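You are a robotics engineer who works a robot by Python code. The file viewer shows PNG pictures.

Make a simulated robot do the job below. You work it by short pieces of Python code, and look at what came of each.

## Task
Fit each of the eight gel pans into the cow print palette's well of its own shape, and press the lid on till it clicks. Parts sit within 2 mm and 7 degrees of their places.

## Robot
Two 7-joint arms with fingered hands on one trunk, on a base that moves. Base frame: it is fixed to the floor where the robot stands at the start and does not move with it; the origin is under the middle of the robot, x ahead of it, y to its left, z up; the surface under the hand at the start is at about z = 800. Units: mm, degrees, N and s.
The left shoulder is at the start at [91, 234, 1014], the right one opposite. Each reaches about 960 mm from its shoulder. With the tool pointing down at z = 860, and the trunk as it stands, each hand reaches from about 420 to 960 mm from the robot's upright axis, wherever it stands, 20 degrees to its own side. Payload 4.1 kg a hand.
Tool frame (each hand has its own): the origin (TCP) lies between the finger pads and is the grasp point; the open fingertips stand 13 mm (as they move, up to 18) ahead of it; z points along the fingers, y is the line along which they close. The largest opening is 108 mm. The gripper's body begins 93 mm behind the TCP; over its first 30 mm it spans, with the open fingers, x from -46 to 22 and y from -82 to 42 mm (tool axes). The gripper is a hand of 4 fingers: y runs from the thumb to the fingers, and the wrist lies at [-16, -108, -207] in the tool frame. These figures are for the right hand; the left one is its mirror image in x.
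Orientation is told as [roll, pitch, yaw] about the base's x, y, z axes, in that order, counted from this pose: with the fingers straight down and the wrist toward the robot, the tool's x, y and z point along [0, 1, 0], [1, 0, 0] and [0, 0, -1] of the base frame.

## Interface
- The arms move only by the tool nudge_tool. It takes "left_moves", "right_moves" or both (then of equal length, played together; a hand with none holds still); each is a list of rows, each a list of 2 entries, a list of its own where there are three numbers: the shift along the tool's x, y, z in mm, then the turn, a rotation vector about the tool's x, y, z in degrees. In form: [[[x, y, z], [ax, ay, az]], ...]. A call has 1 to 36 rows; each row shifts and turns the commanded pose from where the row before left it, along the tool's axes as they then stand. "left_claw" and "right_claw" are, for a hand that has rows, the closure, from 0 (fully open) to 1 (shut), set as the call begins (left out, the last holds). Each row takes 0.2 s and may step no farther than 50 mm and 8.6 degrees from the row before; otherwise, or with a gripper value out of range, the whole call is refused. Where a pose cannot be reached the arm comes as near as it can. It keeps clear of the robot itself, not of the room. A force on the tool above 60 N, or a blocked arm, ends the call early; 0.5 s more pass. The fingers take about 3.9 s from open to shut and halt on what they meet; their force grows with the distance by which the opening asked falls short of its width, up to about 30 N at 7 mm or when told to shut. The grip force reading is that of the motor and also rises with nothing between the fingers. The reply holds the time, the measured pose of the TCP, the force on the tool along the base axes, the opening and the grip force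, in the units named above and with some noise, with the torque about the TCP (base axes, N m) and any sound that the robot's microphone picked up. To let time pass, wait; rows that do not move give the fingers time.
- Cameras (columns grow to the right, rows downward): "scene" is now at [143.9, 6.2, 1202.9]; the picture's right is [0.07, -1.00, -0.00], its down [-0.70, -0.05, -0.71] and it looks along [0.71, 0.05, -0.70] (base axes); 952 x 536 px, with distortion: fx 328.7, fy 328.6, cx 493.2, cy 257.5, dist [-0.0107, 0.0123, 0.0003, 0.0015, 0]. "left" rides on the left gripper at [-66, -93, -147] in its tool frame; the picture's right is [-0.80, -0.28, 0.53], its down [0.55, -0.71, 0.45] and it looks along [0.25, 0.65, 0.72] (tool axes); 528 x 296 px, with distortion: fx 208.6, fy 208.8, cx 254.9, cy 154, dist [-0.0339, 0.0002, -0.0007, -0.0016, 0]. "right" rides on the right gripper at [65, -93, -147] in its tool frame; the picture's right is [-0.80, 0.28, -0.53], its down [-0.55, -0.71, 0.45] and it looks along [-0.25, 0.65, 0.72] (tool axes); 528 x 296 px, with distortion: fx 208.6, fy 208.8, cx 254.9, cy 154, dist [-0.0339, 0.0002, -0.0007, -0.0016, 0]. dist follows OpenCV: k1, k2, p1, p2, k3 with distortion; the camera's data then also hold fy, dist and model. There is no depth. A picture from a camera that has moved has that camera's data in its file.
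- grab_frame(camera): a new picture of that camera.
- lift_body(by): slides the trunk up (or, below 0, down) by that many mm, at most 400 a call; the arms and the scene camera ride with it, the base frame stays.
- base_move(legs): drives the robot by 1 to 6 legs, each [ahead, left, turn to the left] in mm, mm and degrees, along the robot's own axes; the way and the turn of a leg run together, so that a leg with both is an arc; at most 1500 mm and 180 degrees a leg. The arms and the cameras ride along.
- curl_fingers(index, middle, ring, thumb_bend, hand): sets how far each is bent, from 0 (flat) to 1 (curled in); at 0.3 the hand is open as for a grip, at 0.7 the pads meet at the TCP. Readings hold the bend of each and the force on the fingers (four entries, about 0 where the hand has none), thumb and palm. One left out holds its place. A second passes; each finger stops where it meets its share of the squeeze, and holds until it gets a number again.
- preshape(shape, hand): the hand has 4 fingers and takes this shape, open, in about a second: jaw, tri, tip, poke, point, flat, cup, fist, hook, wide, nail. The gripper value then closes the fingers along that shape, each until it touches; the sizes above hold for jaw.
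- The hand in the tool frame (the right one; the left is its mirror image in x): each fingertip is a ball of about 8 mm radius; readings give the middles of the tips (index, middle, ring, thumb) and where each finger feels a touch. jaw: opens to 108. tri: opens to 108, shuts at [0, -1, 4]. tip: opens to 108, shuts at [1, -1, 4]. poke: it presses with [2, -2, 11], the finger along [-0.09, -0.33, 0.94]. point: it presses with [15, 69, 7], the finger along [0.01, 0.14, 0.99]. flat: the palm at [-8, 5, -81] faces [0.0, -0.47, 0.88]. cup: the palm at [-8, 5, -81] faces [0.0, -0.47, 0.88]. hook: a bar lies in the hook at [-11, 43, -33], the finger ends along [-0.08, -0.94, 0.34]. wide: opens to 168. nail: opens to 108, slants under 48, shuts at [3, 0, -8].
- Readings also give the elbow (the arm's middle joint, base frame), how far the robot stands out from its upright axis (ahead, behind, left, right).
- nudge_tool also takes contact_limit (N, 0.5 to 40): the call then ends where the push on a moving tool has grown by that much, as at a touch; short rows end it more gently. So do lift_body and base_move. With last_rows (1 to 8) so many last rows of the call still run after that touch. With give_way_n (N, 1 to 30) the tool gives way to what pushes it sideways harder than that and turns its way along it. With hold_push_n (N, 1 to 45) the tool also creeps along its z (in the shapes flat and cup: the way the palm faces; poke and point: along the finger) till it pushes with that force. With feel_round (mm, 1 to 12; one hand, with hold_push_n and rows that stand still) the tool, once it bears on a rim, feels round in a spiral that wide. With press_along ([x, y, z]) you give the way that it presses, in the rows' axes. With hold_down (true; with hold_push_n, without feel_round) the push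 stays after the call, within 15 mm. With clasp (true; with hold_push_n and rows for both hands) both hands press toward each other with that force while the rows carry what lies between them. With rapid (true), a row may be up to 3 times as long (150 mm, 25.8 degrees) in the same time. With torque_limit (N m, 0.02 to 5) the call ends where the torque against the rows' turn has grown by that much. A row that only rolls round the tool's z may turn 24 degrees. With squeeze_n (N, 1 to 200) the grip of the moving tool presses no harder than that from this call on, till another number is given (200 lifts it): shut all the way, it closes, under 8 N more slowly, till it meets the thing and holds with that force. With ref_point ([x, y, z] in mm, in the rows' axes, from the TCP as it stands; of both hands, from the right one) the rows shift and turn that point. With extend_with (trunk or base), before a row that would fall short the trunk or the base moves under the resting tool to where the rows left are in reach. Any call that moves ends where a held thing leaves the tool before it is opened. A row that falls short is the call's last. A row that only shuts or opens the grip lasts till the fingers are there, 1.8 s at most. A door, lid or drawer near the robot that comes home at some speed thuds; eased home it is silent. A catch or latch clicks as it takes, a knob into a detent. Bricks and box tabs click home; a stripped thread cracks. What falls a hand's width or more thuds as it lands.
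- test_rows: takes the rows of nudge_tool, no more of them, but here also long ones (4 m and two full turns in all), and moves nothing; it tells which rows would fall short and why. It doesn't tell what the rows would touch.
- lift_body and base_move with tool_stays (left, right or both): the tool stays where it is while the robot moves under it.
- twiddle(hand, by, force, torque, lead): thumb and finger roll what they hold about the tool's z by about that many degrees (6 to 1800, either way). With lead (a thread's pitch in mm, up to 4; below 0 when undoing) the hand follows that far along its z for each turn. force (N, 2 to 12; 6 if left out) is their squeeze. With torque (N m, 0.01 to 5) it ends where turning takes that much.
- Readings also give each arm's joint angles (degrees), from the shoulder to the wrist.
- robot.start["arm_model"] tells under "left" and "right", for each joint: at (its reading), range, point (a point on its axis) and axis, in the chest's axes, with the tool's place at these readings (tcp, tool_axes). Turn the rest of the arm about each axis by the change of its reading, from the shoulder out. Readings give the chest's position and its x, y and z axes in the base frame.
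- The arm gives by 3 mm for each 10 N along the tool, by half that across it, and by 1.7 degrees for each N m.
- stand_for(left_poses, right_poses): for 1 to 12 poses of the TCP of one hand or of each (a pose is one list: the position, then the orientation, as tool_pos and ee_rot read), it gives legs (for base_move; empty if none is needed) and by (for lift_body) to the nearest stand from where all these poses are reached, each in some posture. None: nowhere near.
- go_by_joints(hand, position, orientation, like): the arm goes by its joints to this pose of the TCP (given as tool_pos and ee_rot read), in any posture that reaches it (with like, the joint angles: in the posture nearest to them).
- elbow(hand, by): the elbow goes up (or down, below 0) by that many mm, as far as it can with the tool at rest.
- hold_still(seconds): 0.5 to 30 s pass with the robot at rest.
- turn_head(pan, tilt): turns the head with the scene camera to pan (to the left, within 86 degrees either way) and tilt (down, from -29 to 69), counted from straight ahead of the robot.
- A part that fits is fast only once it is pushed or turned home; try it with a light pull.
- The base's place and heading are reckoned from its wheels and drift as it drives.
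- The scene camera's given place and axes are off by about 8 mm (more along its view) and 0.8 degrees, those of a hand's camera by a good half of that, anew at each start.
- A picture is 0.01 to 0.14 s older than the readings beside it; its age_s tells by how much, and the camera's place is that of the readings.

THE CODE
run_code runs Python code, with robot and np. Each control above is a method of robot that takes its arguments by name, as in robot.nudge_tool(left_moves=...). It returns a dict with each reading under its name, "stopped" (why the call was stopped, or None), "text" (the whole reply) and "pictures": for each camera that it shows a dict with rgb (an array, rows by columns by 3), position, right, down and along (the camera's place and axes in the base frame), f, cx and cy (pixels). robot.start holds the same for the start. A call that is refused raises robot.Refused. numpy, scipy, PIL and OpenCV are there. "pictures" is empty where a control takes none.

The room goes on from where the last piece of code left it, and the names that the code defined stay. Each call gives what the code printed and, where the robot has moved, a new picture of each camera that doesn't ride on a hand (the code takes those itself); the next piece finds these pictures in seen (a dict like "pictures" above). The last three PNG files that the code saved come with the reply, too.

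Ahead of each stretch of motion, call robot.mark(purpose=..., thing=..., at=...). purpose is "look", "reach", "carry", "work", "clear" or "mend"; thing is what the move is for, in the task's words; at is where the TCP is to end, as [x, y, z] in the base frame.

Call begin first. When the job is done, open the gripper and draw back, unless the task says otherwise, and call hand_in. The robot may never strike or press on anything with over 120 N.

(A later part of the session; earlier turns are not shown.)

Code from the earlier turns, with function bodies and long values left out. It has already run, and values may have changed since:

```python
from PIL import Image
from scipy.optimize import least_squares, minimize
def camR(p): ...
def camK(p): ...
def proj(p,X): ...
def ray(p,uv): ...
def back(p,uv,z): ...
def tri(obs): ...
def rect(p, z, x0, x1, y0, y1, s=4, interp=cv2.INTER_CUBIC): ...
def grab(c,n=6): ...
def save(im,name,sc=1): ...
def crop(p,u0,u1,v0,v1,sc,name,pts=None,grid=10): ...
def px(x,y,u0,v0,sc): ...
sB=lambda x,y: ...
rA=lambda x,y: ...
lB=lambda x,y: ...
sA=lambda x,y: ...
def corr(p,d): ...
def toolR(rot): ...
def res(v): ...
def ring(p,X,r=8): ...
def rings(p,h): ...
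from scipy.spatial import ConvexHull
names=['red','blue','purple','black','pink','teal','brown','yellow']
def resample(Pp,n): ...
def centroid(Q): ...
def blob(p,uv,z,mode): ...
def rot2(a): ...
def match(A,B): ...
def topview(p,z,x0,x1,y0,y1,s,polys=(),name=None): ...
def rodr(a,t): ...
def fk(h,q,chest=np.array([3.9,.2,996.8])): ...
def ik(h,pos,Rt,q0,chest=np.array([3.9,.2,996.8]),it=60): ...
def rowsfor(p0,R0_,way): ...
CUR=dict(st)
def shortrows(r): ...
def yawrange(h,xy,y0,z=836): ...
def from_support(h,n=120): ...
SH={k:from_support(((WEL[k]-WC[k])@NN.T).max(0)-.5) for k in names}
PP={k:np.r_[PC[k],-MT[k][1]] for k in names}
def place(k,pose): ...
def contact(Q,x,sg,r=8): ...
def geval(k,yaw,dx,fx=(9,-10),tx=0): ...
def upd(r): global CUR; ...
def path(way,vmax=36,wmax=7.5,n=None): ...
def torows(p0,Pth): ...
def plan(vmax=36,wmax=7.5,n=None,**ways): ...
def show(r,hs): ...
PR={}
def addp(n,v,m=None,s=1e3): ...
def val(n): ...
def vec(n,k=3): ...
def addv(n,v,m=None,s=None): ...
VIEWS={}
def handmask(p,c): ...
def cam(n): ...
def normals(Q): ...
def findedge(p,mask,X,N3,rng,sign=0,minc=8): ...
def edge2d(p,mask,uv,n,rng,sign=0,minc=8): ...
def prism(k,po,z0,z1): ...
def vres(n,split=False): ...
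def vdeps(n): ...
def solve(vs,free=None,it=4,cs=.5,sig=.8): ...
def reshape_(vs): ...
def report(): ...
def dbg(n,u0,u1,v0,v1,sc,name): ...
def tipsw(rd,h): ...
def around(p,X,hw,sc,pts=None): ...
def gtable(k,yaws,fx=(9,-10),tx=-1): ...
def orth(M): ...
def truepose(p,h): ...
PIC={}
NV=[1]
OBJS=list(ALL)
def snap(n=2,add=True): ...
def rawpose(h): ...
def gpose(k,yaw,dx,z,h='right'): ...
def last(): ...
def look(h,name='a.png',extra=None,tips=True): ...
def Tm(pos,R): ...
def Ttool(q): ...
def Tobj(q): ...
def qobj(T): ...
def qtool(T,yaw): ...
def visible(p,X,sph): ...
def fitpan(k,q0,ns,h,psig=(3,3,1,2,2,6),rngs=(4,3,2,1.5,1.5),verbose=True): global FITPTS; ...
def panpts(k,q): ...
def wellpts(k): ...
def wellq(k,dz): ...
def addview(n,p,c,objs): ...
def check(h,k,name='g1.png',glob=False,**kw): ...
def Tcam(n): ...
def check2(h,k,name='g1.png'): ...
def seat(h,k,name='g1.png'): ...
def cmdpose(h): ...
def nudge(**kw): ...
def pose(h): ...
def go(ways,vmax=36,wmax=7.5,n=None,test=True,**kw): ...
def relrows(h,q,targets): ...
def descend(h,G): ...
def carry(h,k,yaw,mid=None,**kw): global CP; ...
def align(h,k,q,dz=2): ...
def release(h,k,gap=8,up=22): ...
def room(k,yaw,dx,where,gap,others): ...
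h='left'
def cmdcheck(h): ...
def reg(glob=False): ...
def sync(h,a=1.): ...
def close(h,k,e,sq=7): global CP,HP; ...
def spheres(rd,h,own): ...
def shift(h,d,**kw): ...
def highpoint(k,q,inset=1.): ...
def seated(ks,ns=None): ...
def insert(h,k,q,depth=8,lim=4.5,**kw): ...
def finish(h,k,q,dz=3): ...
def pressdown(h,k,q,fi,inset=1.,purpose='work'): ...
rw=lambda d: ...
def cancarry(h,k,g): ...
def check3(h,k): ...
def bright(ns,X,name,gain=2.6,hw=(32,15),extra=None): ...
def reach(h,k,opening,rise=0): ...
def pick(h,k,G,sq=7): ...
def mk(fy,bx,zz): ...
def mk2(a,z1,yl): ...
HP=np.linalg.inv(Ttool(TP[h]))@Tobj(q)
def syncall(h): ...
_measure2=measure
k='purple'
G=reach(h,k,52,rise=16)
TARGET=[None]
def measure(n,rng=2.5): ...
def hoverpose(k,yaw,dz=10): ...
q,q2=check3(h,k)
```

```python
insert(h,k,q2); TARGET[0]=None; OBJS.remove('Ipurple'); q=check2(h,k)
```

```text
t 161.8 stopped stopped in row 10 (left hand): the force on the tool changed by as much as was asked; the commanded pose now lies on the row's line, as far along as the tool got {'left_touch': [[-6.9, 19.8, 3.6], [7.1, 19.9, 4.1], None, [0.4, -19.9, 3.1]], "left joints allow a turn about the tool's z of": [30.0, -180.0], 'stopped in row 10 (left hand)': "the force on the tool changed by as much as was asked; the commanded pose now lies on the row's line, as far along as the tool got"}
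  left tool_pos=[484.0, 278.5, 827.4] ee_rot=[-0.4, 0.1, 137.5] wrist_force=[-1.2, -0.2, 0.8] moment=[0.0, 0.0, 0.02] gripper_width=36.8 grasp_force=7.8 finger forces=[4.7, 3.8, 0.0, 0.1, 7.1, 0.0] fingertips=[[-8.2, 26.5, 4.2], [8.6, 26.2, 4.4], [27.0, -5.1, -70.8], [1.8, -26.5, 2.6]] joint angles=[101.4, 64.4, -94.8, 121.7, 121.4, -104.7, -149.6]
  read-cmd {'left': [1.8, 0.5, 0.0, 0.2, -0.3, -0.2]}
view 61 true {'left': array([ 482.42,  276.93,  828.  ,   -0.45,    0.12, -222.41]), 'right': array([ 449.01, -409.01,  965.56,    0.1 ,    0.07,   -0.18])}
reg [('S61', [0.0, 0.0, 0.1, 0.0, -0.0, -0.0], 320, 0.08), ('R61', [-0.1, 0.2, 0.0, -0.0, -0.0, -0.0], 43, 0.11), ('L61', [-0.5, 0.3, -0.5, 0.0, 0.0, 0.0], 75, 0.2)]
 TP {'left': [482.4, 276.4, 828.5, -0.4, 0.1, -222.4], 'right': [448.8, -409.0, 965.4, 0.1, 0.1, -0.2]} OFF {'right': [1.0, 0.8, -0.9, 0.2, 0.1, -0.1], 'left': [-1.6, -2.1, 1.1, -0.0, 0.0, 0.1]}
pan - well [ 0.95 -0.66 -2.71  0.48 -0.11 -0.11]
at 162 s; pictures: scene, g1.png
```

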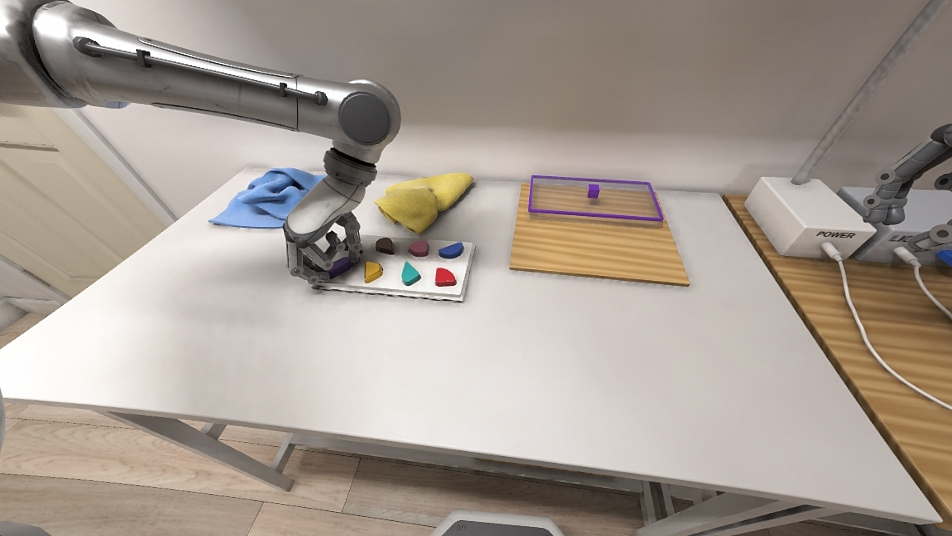

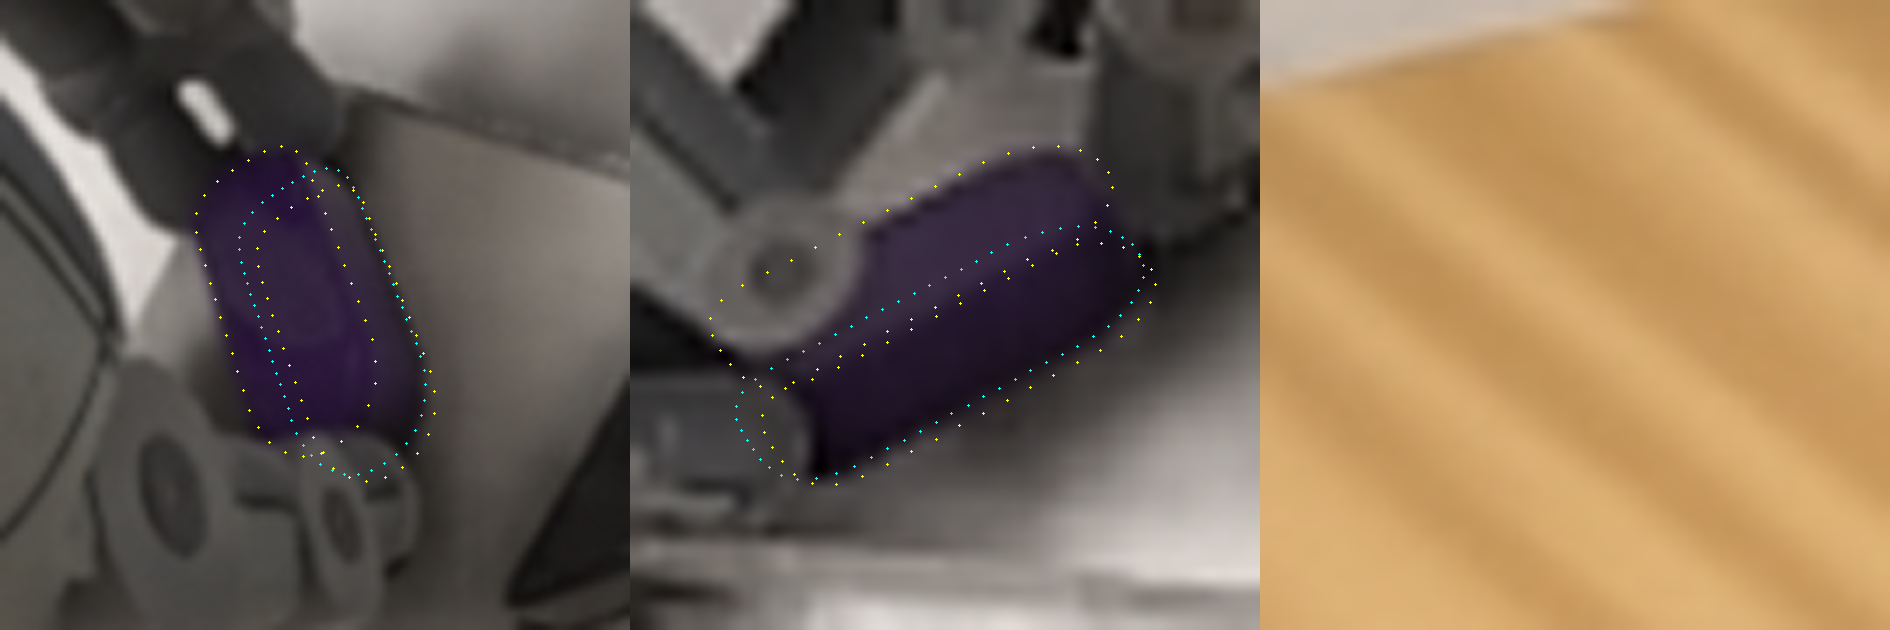

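```python
w=CUR[h+'_gripper_width']; c=pose(h)
robot.mark(purpose='clear',thing='purple gel pan',at=list(c[:3]+[0,0,19]))
nudge(left_moves=torows(c,[c+[-.7,.5,z,0,0,0] for z in(0,.3,.8,1.5,6,13,19)]),left_claw=1-(w+11)/108)
q=seat(h,k); seated(['yellow'])
ims=[]
for n in['S56','S48','S40']:
    p=cam(n); ims.append(np.vstack([around(p,wellq(kk,6)[:3],16,16,[(proj(p,panpts(kk,wellq(kk,-6))[40:]),(255,0,255))]) for kk in['yellow','teal']]))
Image.fromarray(np.hstack(ims)).save('a.png')
p=cam('S1'); p2=cam('S8'); yy=np.r_[vec('Pyellow')[:2],val('zb'),0,0,vec('Pyellow')[2]]
Image.fromarray(np.hstack([around(p_,yy[:3]+[0,0,8],16,16,[(proj(p_,panpts('yellow',yy)[40:]),(255,0,255))]) for p_ in(p,p2)]+[around(cam(n),wellq('yellow',6)[:3],32,8,[(proj(cam(n),panpts('yellow',wellq('yellow',-6))[40:]),(255,0,255))]) for n in['L'+str(NV[0])]])).save('b.png')
```

```text
t 165.1 stopped None {"left joints allow a turn about the tool's z of": [30.0, -180.0]}
  left tool_pos=[482.0, 280.7, 843.0] ee_rot=[-0.4, 0.1, 137.5] wrist_force=[-0.4, -0.7, -0.7] moment=[0.0, 0.04, -0.03] gripper_width=47.7 grasp_force=0.1 finger forces=[0.0, 0.1, 0.0, 0.1, 0.0, 0.0] fingertips=[[-9.9, 30.9, 4.1], [9.0, 30.9, 4.1], [27.0, -7.6, -60.8], [3.0, -31.7, 2.9]] joint angles=[102.7, 65.5, -93.8, 121.6, 123.0, -106.4, -149.9]
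  read-cmd {'left': [0.5, 2.2, -3.4, 0.2, -0.3, -0.2]}
view 62 true {'left': array([ 481.67,  280.21,  844.81,   -0.38,    0.03, -222.49]), 'right': array([ 449.03, -409.  ,  965.47,    0.11,    0.07,   -0.17])}
reg [('S62', [0.0, 0.0, 0.1, 0.0, 0.0, -0.0], 324, 0.08), ('R62', [-0.1, 0.1, 0.0, -0.0, -0.0, -0.0], 43, 0.11), ('L62', [-1.2, 0.1, -0.3, 0.0, -0.0, 0.0], 66, 0.19)]
 TP {'left': [480.9, 279.6, 845.7, -0.4, 0.0, -222.5], 'right': [448.9, -409.0, 965.4, 0.1, 0.1, -0.2]} OFF {'right': [1.1, 0.8, -0.9, 0.2, 0.1, -0.1], 'left': [-1.1, -1.1, 2.7, 0.0, -0.1, -0.0]}
fit purple [480.97 278.13 809.85  -1.01   0.39   0.  ] sd [0.26 0.41 0.24 2.13 1.92 0.65] [(59, 0.09), (56, 0.07)]
seated - well [-0.72 -0.03 -5.77 -1.01  0.39 -0.24]
seated yellow [ 0.08 -0.13 -4.45  0.16  1.99  0.96] {'S62': 74, 'R62': 0, 'L62': 0}
at 165 s; pictures: scene, g1.png, a.png, b.png
```

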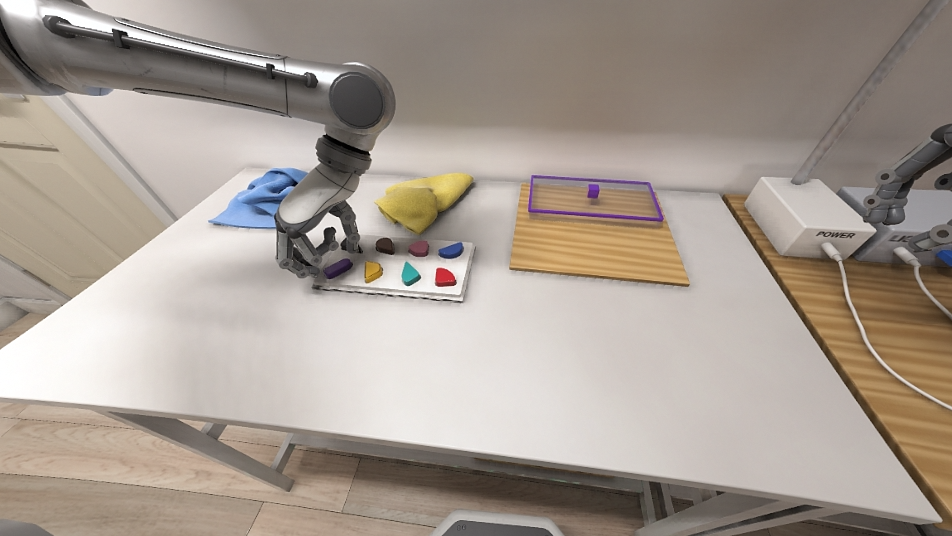

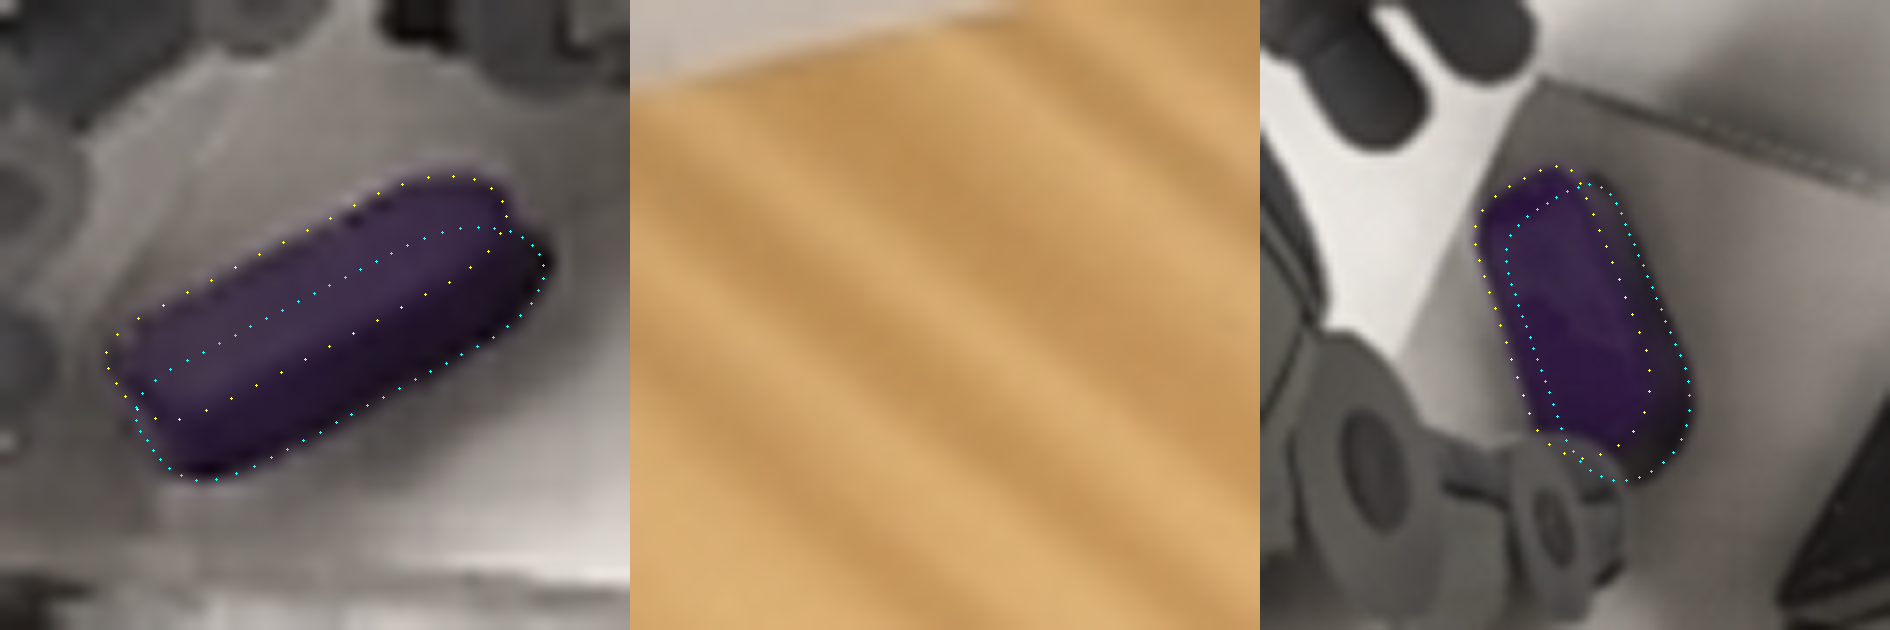

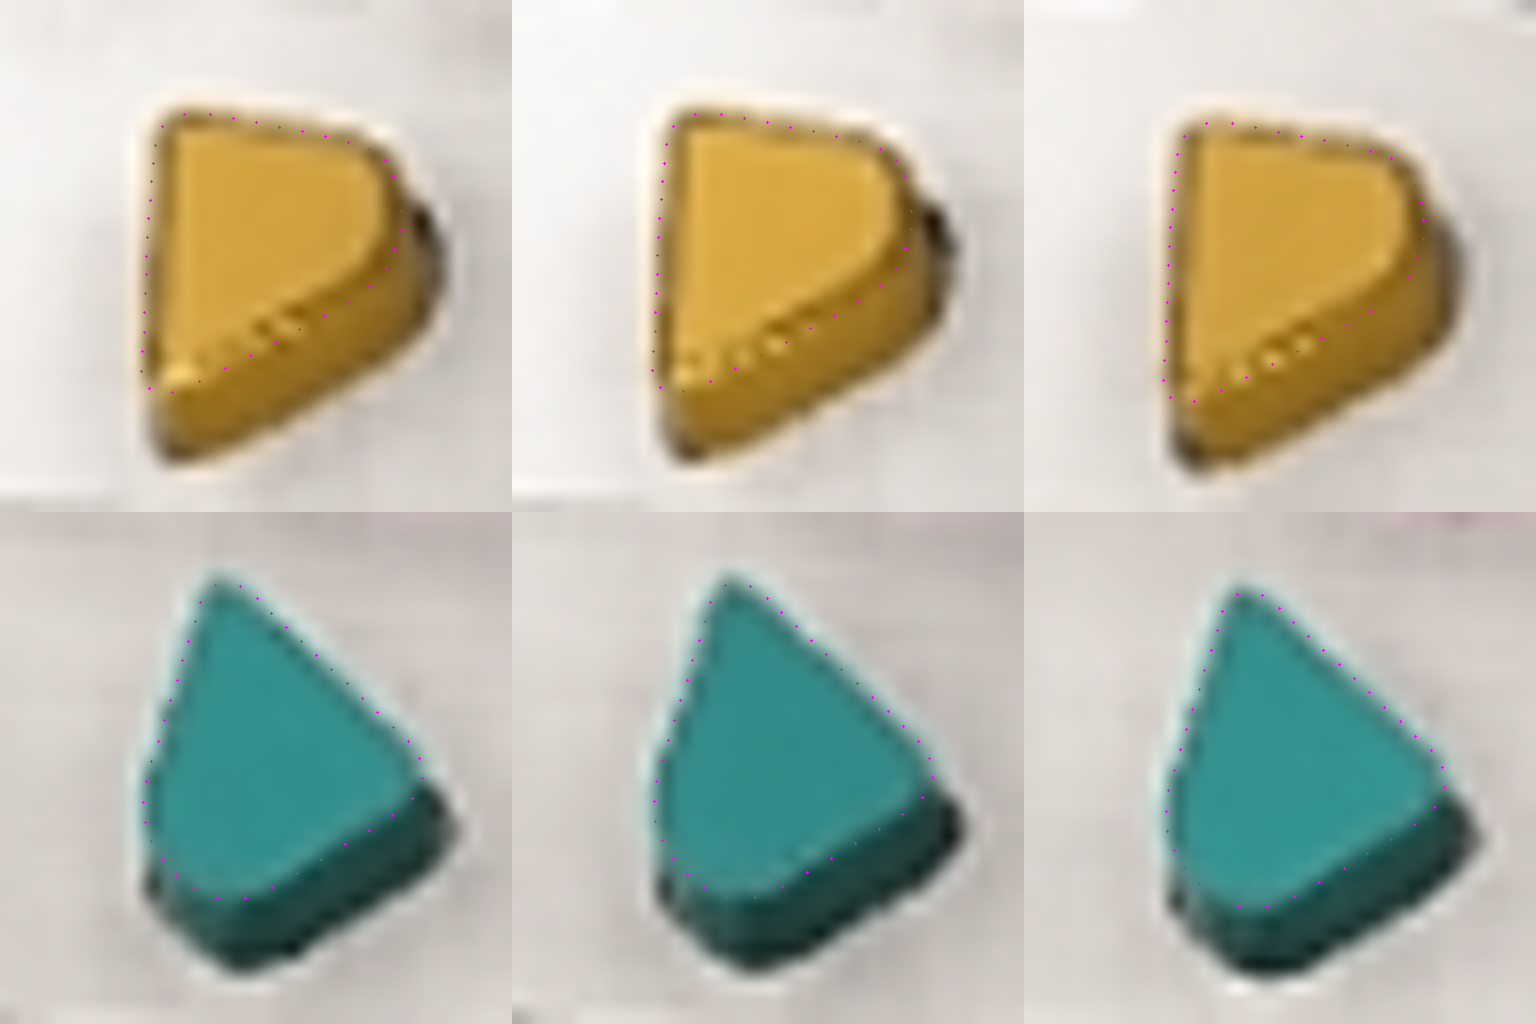

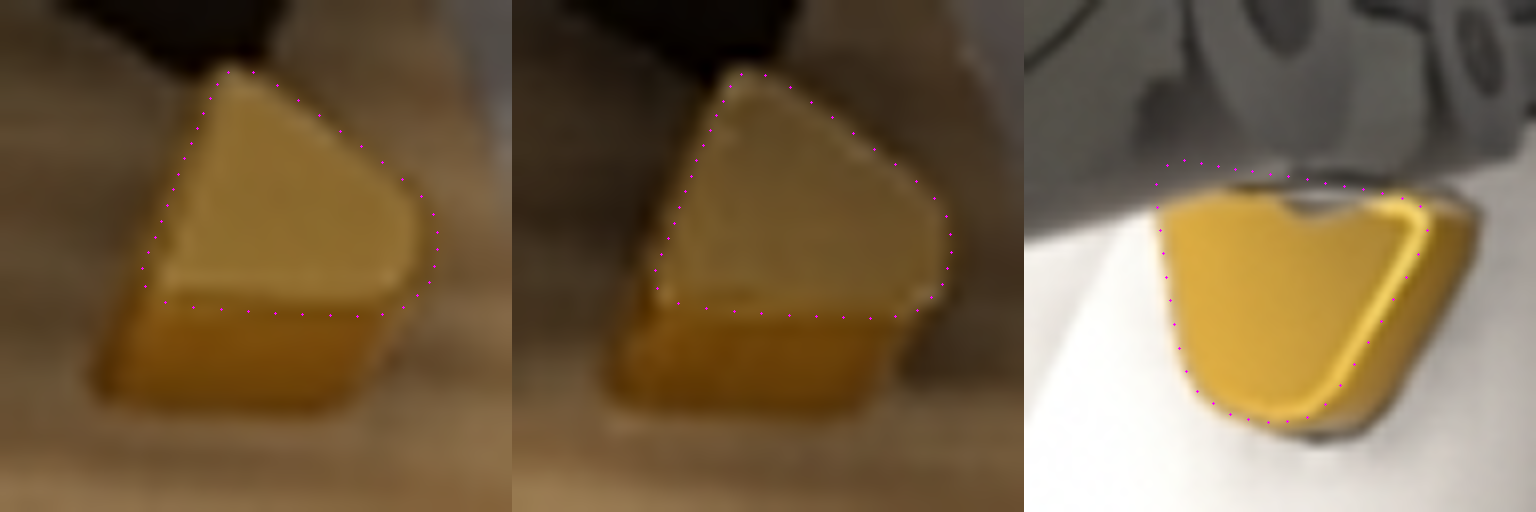

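```python
OBJS.append('Ipurple'); measure=_measure2
print('lid before',vec('lid').round(2),{x:round(val(x),2) for x in['zb','zd','hl','hl2','lidx','lidy','lidxi','lidyi','deckx','decky','basex','basey','zl']},vec('deck').round(2))
def boxpts(v):
    cx,cy,a,hx,hy,z0,z1=v; Q=np.array([[hx,hy],[-hx,hy],[-hx,-hy],[hx,-hy]])@rot2(a).T+[cx,cy]
    return np.vstack([np.c_[Q,[z0]*4],np.c_[Q,[z1]*4]])
def hullobs(p,X,rng):
    uv=proj(p,X); H=ConvexHull(uv).vertices; out=[]
    for a,b in zip(H,np.roll(H,-1)):
        L=np.linalg.norm(uv[b]-uv[a])
        if L<4: continue
        t=np.arange(1.5,L-1.4,1.)/L; pts=uv[a]+t[:,None]*(uv[b]-uv[a]); n=np.array([uv[b,1]-uv[a,1],uv[a,0]-uv[b,0]])/L
        o,ok_,_=edge2d(p,np.zeros(p['rgb'].shape[:2],np.uint8),pts,np.tile(n,(len(t),1)),rng,1); out.append((p,a,b,o[ok_]))
    return out
kv=np.r_[vec('lid'),9.5,9.5,val('zb')+21,val('zb')+42]; k0=kv.copy()
for rng in(3,2,1.5):
    ob=sum([hullobs(cam(n),boxpts(kv),rng) for n in['S0','S1','R0','L0','R1','L1','S8']],[])
    def f(v):
        X=boxpts(v); r=[]
        for p,a,b,o in ob:
            uv=proj(p,X[[a,b]]); n=np.array([uv[1,1]-uv[0,1],uv[0,0]-uv[1,0]]); r.append((o-uv[0])@n/np.linalg.norm(n))
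        return np.r_[np.concatenate(r),(v-k0)*[.02,.02,1,.02,.02,.02,.02]]
    kv=least_squares(f,kv,loss='cauchy',f_scale=.4).x
print('knob',kv.round(2),kv[5:]-val('zb'))
def lidfit(q0,ns,psig=(3,3,2,2,2,3),rngs=(4,2.5,1.5,1.5),verbose=True):
    global FITPTS
    q=np.array(q0,float); cams={n:cam(n) for n in ns}
    for rng in rngs:
        T=Tobj(q); obs=[]; FITPTS={}
        for n in ns:
            p=cams[n]; cl=(np.linalg.inv(T)@np.r_[p['position'],1])[:3]; FITPTS[n]=np.zeros((0,2))
            for ax,sg in[(0,1),(0,-1),(1,1),(1,-1)]:
                a='xy'[ax]; L=val('lid'+'yx'[ax])-8; t=np.arange(-L,L,3.); N=np.zeros((len(t),3)); N[:,ax]=sg; f=cl[ax]*sg>val('lid'+a)
                for dil,z,s_ in[('lid'+a,'hl2' if f else 'hl',1),('lid'+a+'i','hl' if f else 'hl2',-1)]:
                    Lp=N*val(dil); Lp[:,1-ax]=t; Lp[:,2]=val(z); X=Lp@T[:3,:3].T+T[:3,3]
                    uv,ok_,g,sc=findedge(p,VIEWS[n]['mask'],X,N@T[:3,:3].T,rng,s_)
                    for hh in['left','right']: ok_&=visible(p,X,spheres(p['read'],hh,VIEWS[n]['c']==hh))
                    if ok_.sum()>2: obs.append((n,p['position'],ray(p,uv[ok_]),Lp[ok_],N[ok_,:2],sc[ok_],g[ok_]*val('bias_'+VIEWS[n]['c']))); FITPTS[n]=np.vstack([FITPTS[n],uv[ok_]])
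        def res(v,pri=True):
            Ti=np.linalg.inv(Tobj(v)); out=[]
            for n,C,d,L,n_,sc,b in obs:
                C=Ti[:3,:3]@C+Ti[:3,3]; d=d@Ti[:3,:3].T; x=C[:2]+d[:,:2]*((L[:,2]-C[2])/d[:,2])[:,None]; out.append(((x-L[:,:2])*n_).sum(1)*sc-b)
            if not pri: return out
            r=np.concatenate(out); c_=.3 if rng<2 else 1.; return np.r_[np.sign(r)*c_*np.sqrt(np.log1p((r/c_)**2))/.6,(v-q0)/psig]
        s_=least_squares(res,q); q=s_.x
    rr=res(q,False)
    if verbose: print('lid',q.round(2),'sd',np.sqrt(np.diag(np.linalg.inv(s_.jac.T@s_.jac))).round(2),{n:(len(FITPTS[n]),round(float(np.median(np.abs(np.concatenate([r for r,o in zip(rr,obs) if o[0]==n]+[[0]])))),2)) for n in ns})
    return q
LQ=lidfit(np.r_[vec('lid')[:2],val('zb'),0,0,vec('lid')[2]],['S62','R62','S55','R55','L16'],psig=(3,3,.1,.05,.05,3))
p=cam('S62'); print('table far edge',back(p,[[500,182],[520,183.5],[690,191],[710,192.5]],804).round())
print('lid-palette',LQ,vec('deck'))
crop(cam('R16'),90,220,0,110,10,'a.png',None,0); crop(cam('R9'),0,330,0,200,5,'b.png',None,0);
```

```text
lid before [ 691.5  -145.2    -3.11] {'zb': 810.32, 'zd': 815.62, 'hl': 21.87, 'hl2': 17.36, 'lidx': 61.73, 'lidy': 119.55, 'lidxi': 57.35, 'lidyi': 115.6, 'deckx': 58.01, 'decky': 115.85, 'basex': 62.07, 'basey': 119.33, 'zl': -8.01} [507.24 190.37  -2.44]
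code68:21: RuntimeWarning: invalid value encountered in divide
  uv=proj(p,X[[a,b]]); n=np.array([uv[1,1]-uv[0,1],uv[0,0]-uv[1,0]]); r.append((o-uv[0])@n/np.linalg.norm(n))
knob [ 691.37 -144.97   -2.94    9.18    9.11  832.71  851.19] [22.3829777  40.86686404]
lid [ 691.96 -145.29  810.31    0.01   -0.08   -3.25] sd [0.12 0.07 0.08 0.04 0.03 0.06] {'S62': (441, 0.15), 'R62': (325, 0.14), 'S55': (440, 0.16), 'R55': (328, 0.09), 'L16': (223, 0.17)}
table far edge [[ 773.   37.  804.]
 [ 770.   -7.  804.]
 [ 762. -365.  804.]
 [ 759. -404.  804.]]
lid-palette [ 691.96436331 -145.29167354  810.3094419     0.01267775   -0.07986784   -3.25339672] [507.23973867 190.36525267  -2.43754932]
at 165 s; pictures: a.png, b.png
```

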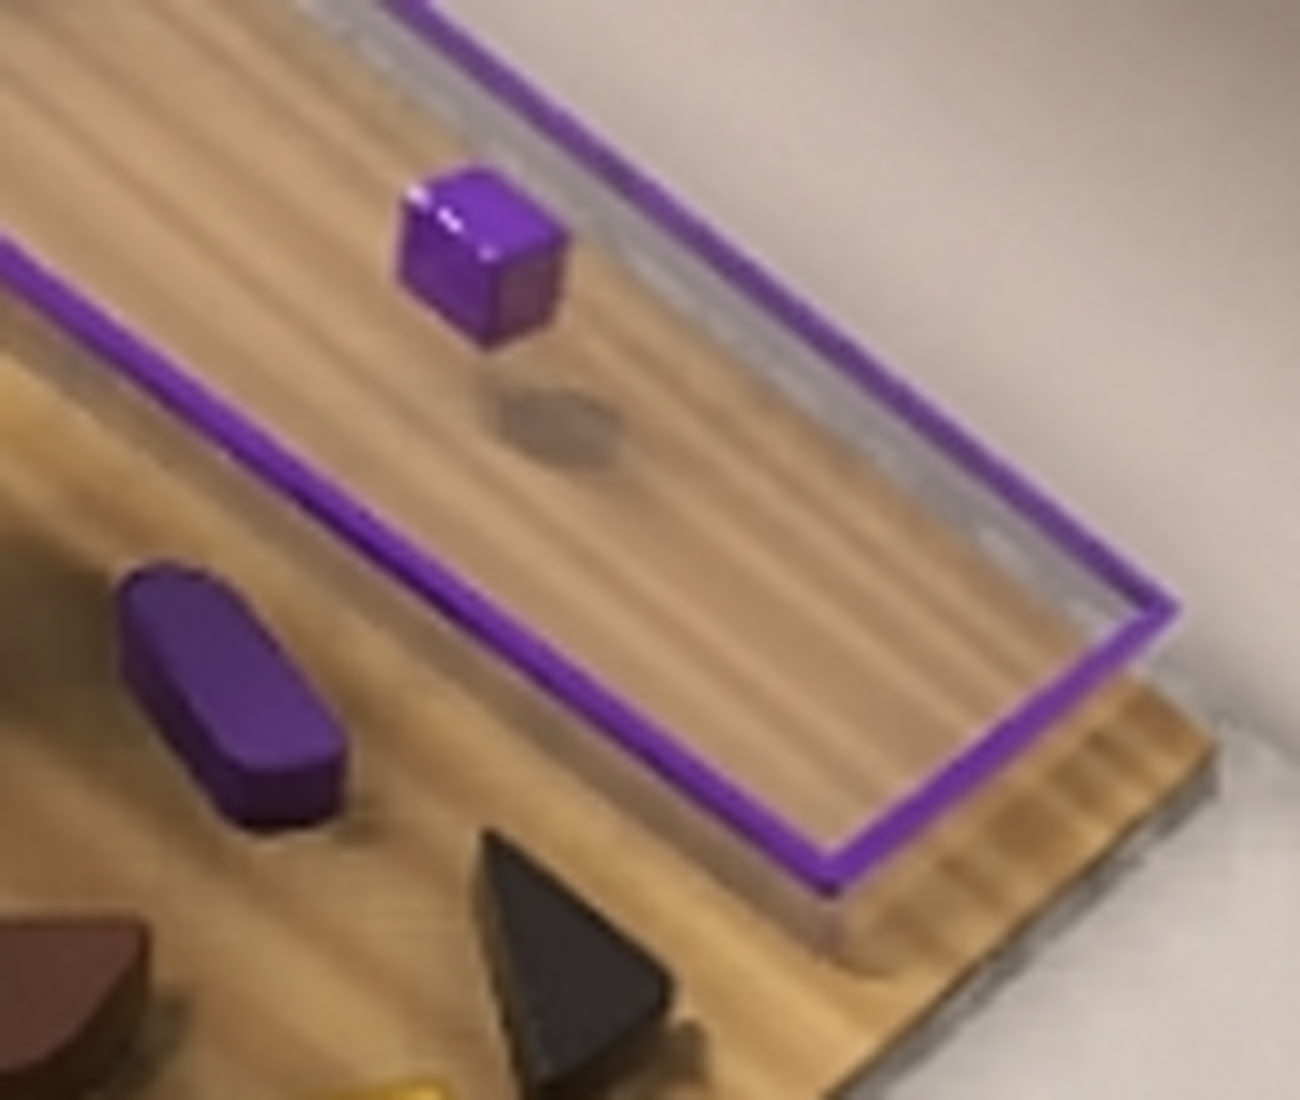

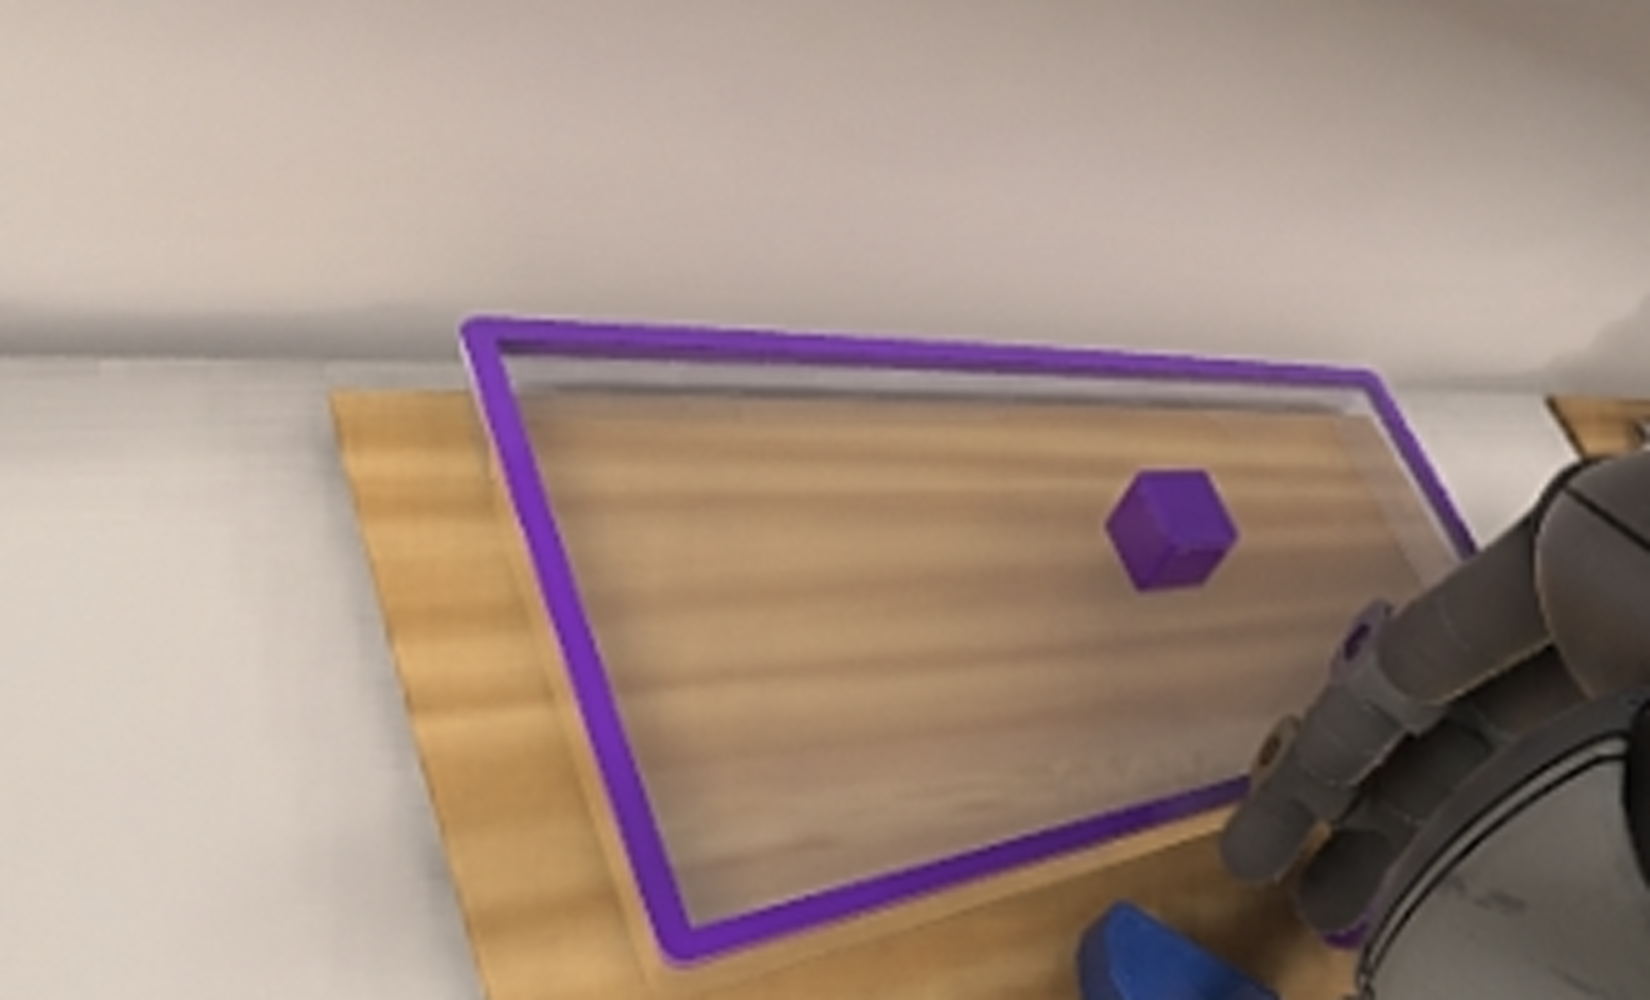

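```python
syncall('left'); syncall('right'); h='right'; c=pose('right'); cl=pose('left'); up=np.array([0,0,1,0,0,0.])
KG=np.array([LQ[0]+.3,LQ[1],846.3,0,0,LQ[5]])
ways={'right':[[610,-230,925,0,0,-2],KG+[-6,-6,44,0,0,0],KG+27*up],'left':[cl+[2,8,28,0,0,3],cl+[50,75,70,0,0,60],[590,395,925,0,0,-95]]}
robot.mark(purpose='reach',thing='lid',at=list(KG[:3]))
go(ways,right_claw=1-35/108); snap(); reg(); sync('right',.5); syncall('left'); look(h,'g1.png'); seated(names)
save(PIC['left']['rgb'],'c.png',3)
```

```text
t 170.1 stopped None {"left joints allow a turn about the tool's z of": [110.0, -240.0], "right joints allow a turn about the tool's z of": [140.0, -30.0]}
  left tool_pos=[590.3, 395.8, 927.0] ee_rot=[0.0, 0.0, -94.9] wrist_force=[-0.2, 0.3, 1.3] moment=[0.0, -0.01, 0.04] gripper_width=47.7 grasp_force=0.0 finger forces=[0.0, 0.0, 0.1, 0.0, 0.0, 0.1] fingertips=[[-9.9, 30.9, 4.1], [9.0, 30.9, 4.1], [27.0, -7.6, -60.8], [3.0, -31.7, 2.9]] joint angles=[109.9, 81.8, -105.8, 84.6, 150.7, -79.2, -80.1]
  right tool_pos=[690.0, -145.4, 873.6] ee_rot=[0.1, -0.2, -3.0] wrist_force=[0.2, -0.1, 0.4] moment=[0.04, -0.03, 0.0] gripper_width=34.3 grasp_force=0.0 finger forces=[0.1, 0.0, 0.0, 0.0, 0.0, 0.0] fingertips=[[8.9, 25.7, 3.8], [-9.0, 24.3, 4.6], [-27.2, -8.6, -60.3], [-1.8, -26.2, 2.6]] joint angles=[93.6, 57.4, -78.2, 92.4, -108.9, 70.9, -117.3]
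  read-cmd {'left': [-0.6, -0.3, 4.6, -0.1, 0.0, 0.1], 'right': [-1.0, 0.7, -0.1, 0.3, -0.1, 0.2]}
view 63 true {'left': array([589.92, 394.49, 925.74,   0.08,   0.04, -94.79]), 'right': array([ 691.8 , -143.48,  872.99,    0.01,   -0.07,   -2.95])}
reg [('S63', [-0.1, 0.0, 0.1, 0.0, -0.0, -0.0], 360, 0.09), ('R63', [-1.1, 0.6, 1.7, 0.0, -0.1, 0.0], 67, 0.06), ('L63', [0.3, 0.5, 1.5, 0.0, -0.1, -0.0], 210, 0.13)]
 TP {'left': [590.5, 393.7, 924.4, 0.1, -0.0, -94.7], 'right': [692.2, -143.0, 870.8, 0.1, -0.1, -2.9]} OFF {'right': [2.2, 2.4, -2.8, -0.0, 0.1, 0.1], 'left': [0.2, -2.1, -2.6, 0.1, -0.0, 0.2]}
seated red [ 0.42  0.07 -6.73  1.35  3.37 -0.37] {'S63': 77, 'R63': 0, 'L63': 75}
seated blue [ 0.15  0.21 -6.62 -2.14  1.86 -0.53] {'S63': 55, 'R63': 0, 'L63': 49}
seated purple [ 0.09 -0.04 -6.64 -0.75  0.14  0.11] {'S63': 59, 'R63': 0, 'L63': 59}
seated black [ 0.17  0.28 -6.43  2.11  0.12  0.89] {'S63': 79, 'R63': 0, 'L63': 53}
seated pink [ 0.49 -0.25 -6.3  -0.51  0.86  0.73] {'S63': 50, 'R63': 0, 'L63': 54}
seated teal [ 0.52  0.16 -6.63 -0.59 -0.58  0.01] {'S63': 77, 'R63': 0, 'L63': 68}
seated brown [ 0.22 -0.19 -6.28  0.84 -0.02 -0.08] {'S63': 50, 'R63': 0, 'L63': 52}
seated yellow [ 1.    0.42 -5.82 -2.12  3.86  1.17] {'S63': 75, 'R63': 0, 'L63': 70}
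at 170 s; pictures: scene, g1.png, c.png
```

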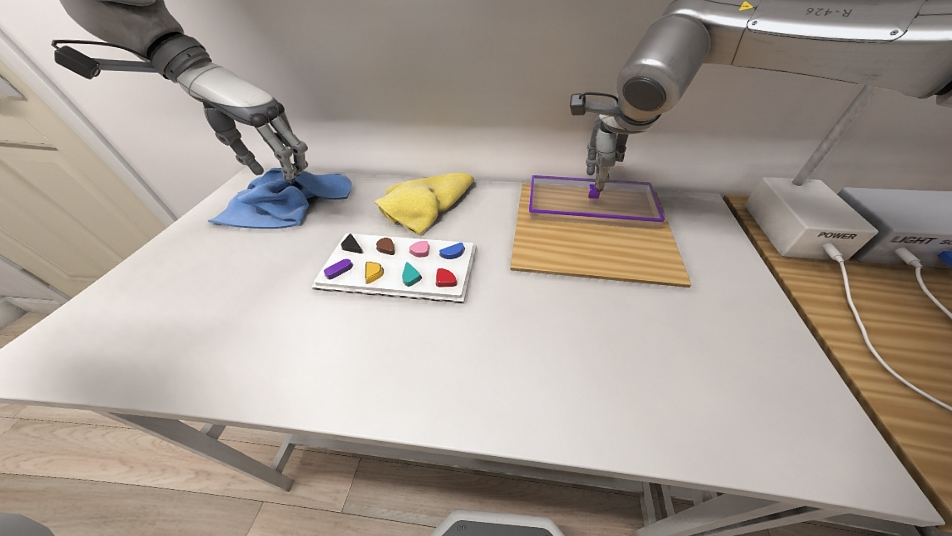

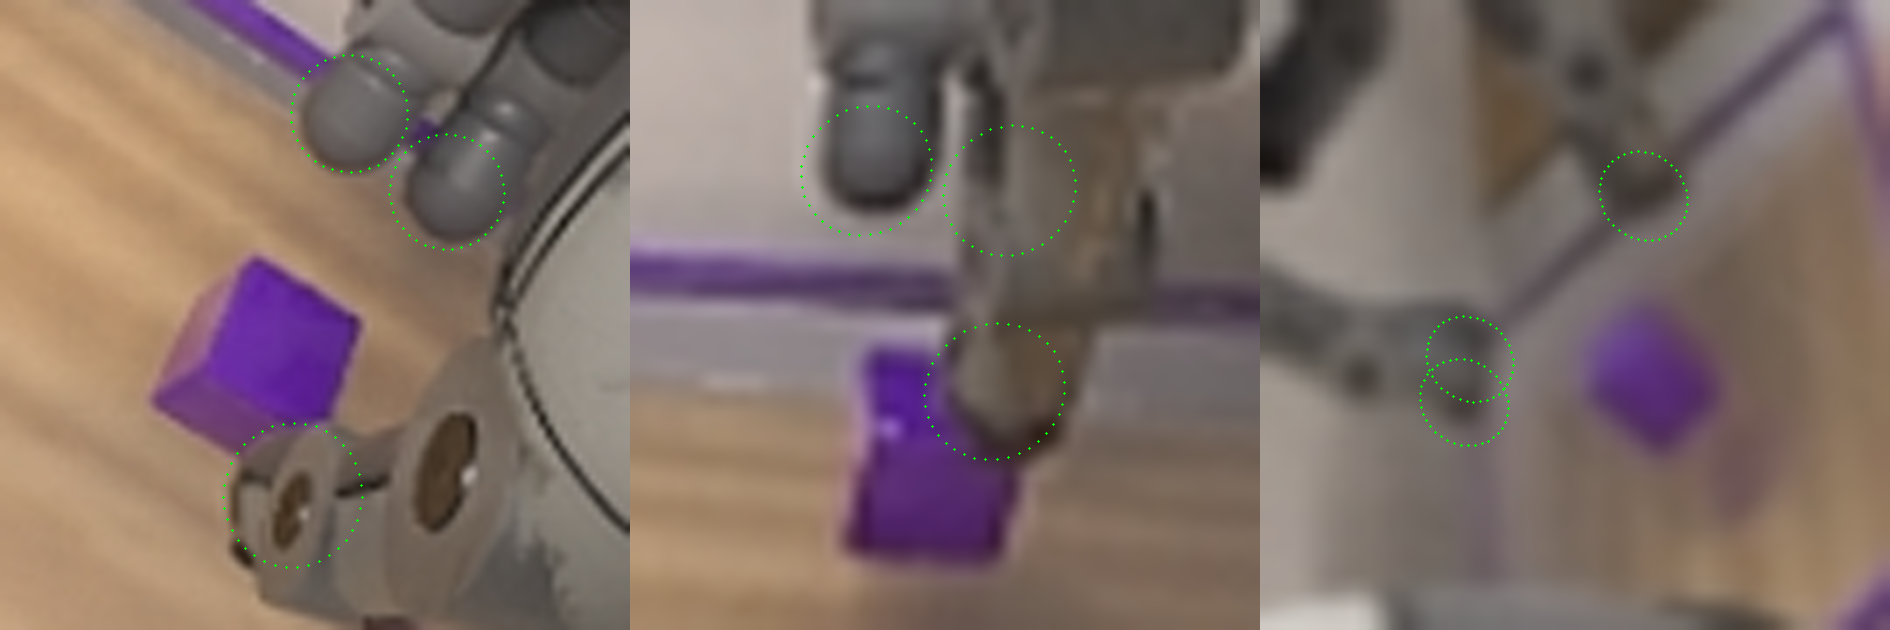

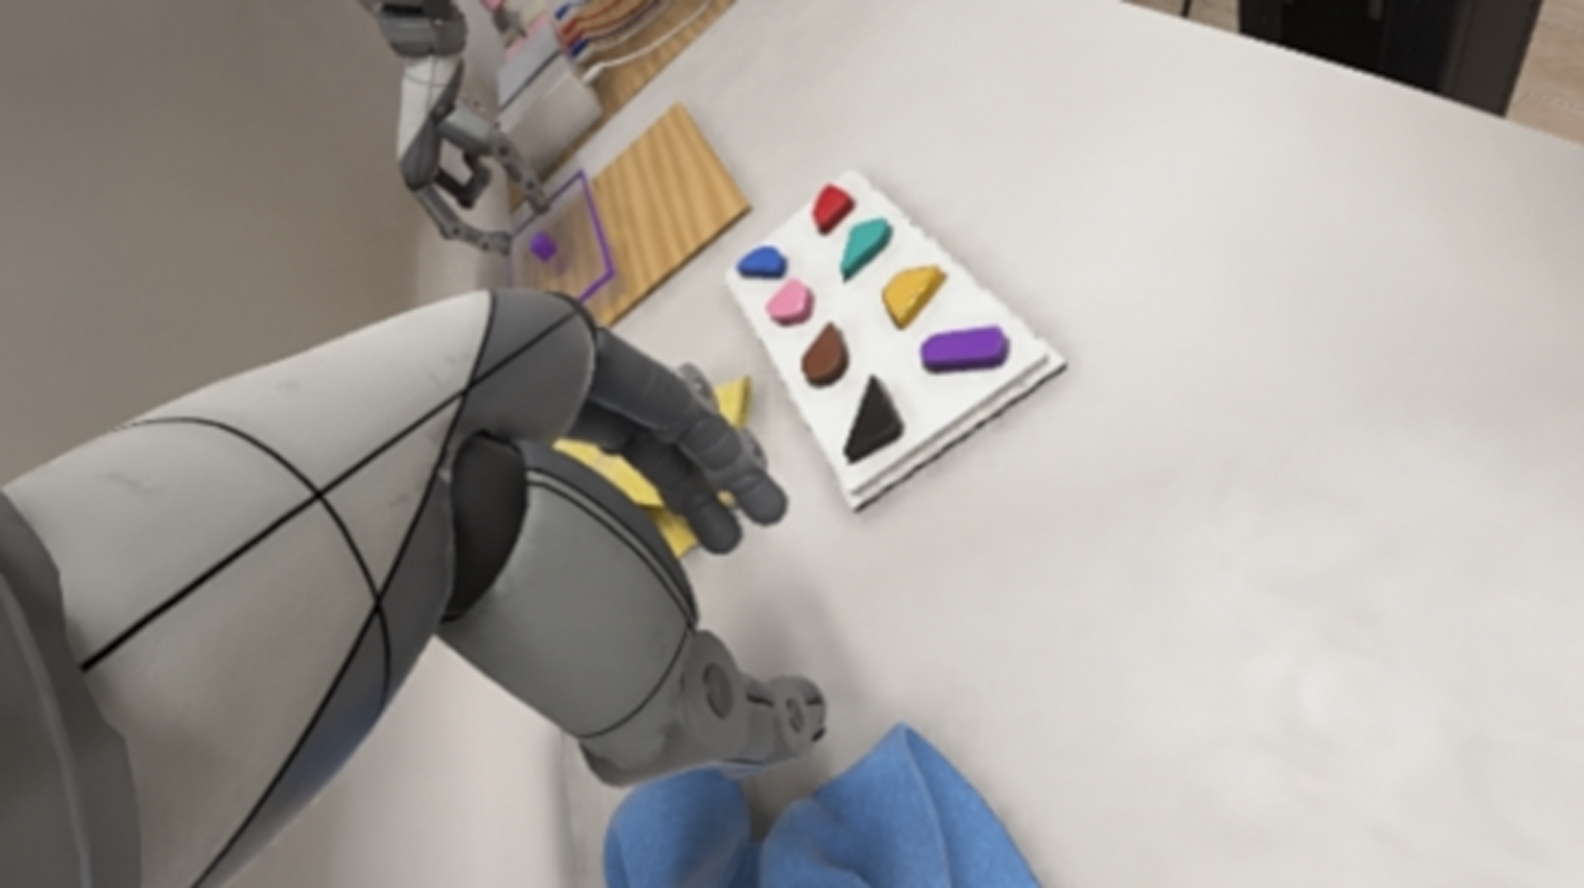

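```python
for i,x in enumerate(LQ[[0,1,5]]): PR[f'lid{i}'][0]=(PR[f'lid{i}'][0]+x)/2
OBJS.append('lid')
for n in last(): VIEWS[n]['objs'].append('lid')
reg(); KG=np.r_[vec('lid')[:2]+[.5,.3],846.3,0,0,vec('lid')[2]]
e,r=descend(h,KG); look(h,'g1.png',[(boxpts(kv),(255,255,0))])
```

```text
reg [('S63', [-0.1, -0.0, 0.1, -0.0, -0.0, -0.0], 599, 0.09), ('R63', [0.0, 0.6, 0.4, -0.1, -0.1, 0.0], 229, 0.11), ('L63', [-0.1, 0.6, 2.0, 0.1, -0.0, 0.1], 343, 0.12)]
 TP {'left': [590.7, 393.3, 924.2, 0.1, -0.0, -94.9], 'right': [691.4, -143.8, 872.2, 0.1, 0.0, -3.0]} OFF {'right': [1.4, 1.6, -1.4, -0.0, 0.2, 0.0], 'left': [0.4, -2.5, -2.8, 0.1, -0.0, 0.0]}
t 171.7 stopped None {"right joints allow a turn about the tool's z of": [150.0, -30.0]}
  right tool_pos=[691.4, -147.9, 847.7] ee_rot=[0.1, -0.1, -3.0] wrist_force=[0.6, 0.5, 0.1] moment=[0.0, -0.01, 0.01] gripper_width=34.3 grasp_force=0.1 finger forces=[0.0, 0.0, 0.0, 0.0, 0.0, 0.0] fingertips=[[8.9, 25.7, 3.8], [-9.0, 24.3, 4.6], [-27.2, -8.6, -60.3], [-1.8, -26.2, 2.6]] joint angles=[92.4, 57.1, -80.1, 93.1, -110.6, 68.7, -115.6]
  read-cmd {'right': [0.5, -1.3, 0.0, 0.1, 0.1, 0.2]}
view 64 true {'left': array([590.19, 394.54, 925.45,   0.07,   0.02, -94.79]), 'right': array([ 691.62, -145.47,  849.11,   -0.03,   -0.11,   -2.94])}
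reg [('S64', [-0.0, -0.0, 0.0, -0.0, 0.0, -0.0], 584, 0.09), ('R64', [-0.2, 1.1, 1.5, -0.1, -0.1, 0.0], 229, 0.12), ('L64', [-0.5, -0.1, 2.1, 0.1, -0.0, 0.1], 308, 0.09)]
 TP {'left': [590.8, 392.7, 924.4, 0.1, -0.0, -94.9], 'right': [691.4, -146.2, 847.2, 0.0, 0.0, -2.9]} OFF {'right': [0.0, 1.7, -0.5, -0.1, 0.1, 0.1], 'left': [0.2, -3.2, -2.3, 0.1, -0.0, 0.0]}
grasp err [ 0.79  1.22 -0.88 -0.03 -0.01 -0.24]
at 172 s; pictures: scene, g1.png
```

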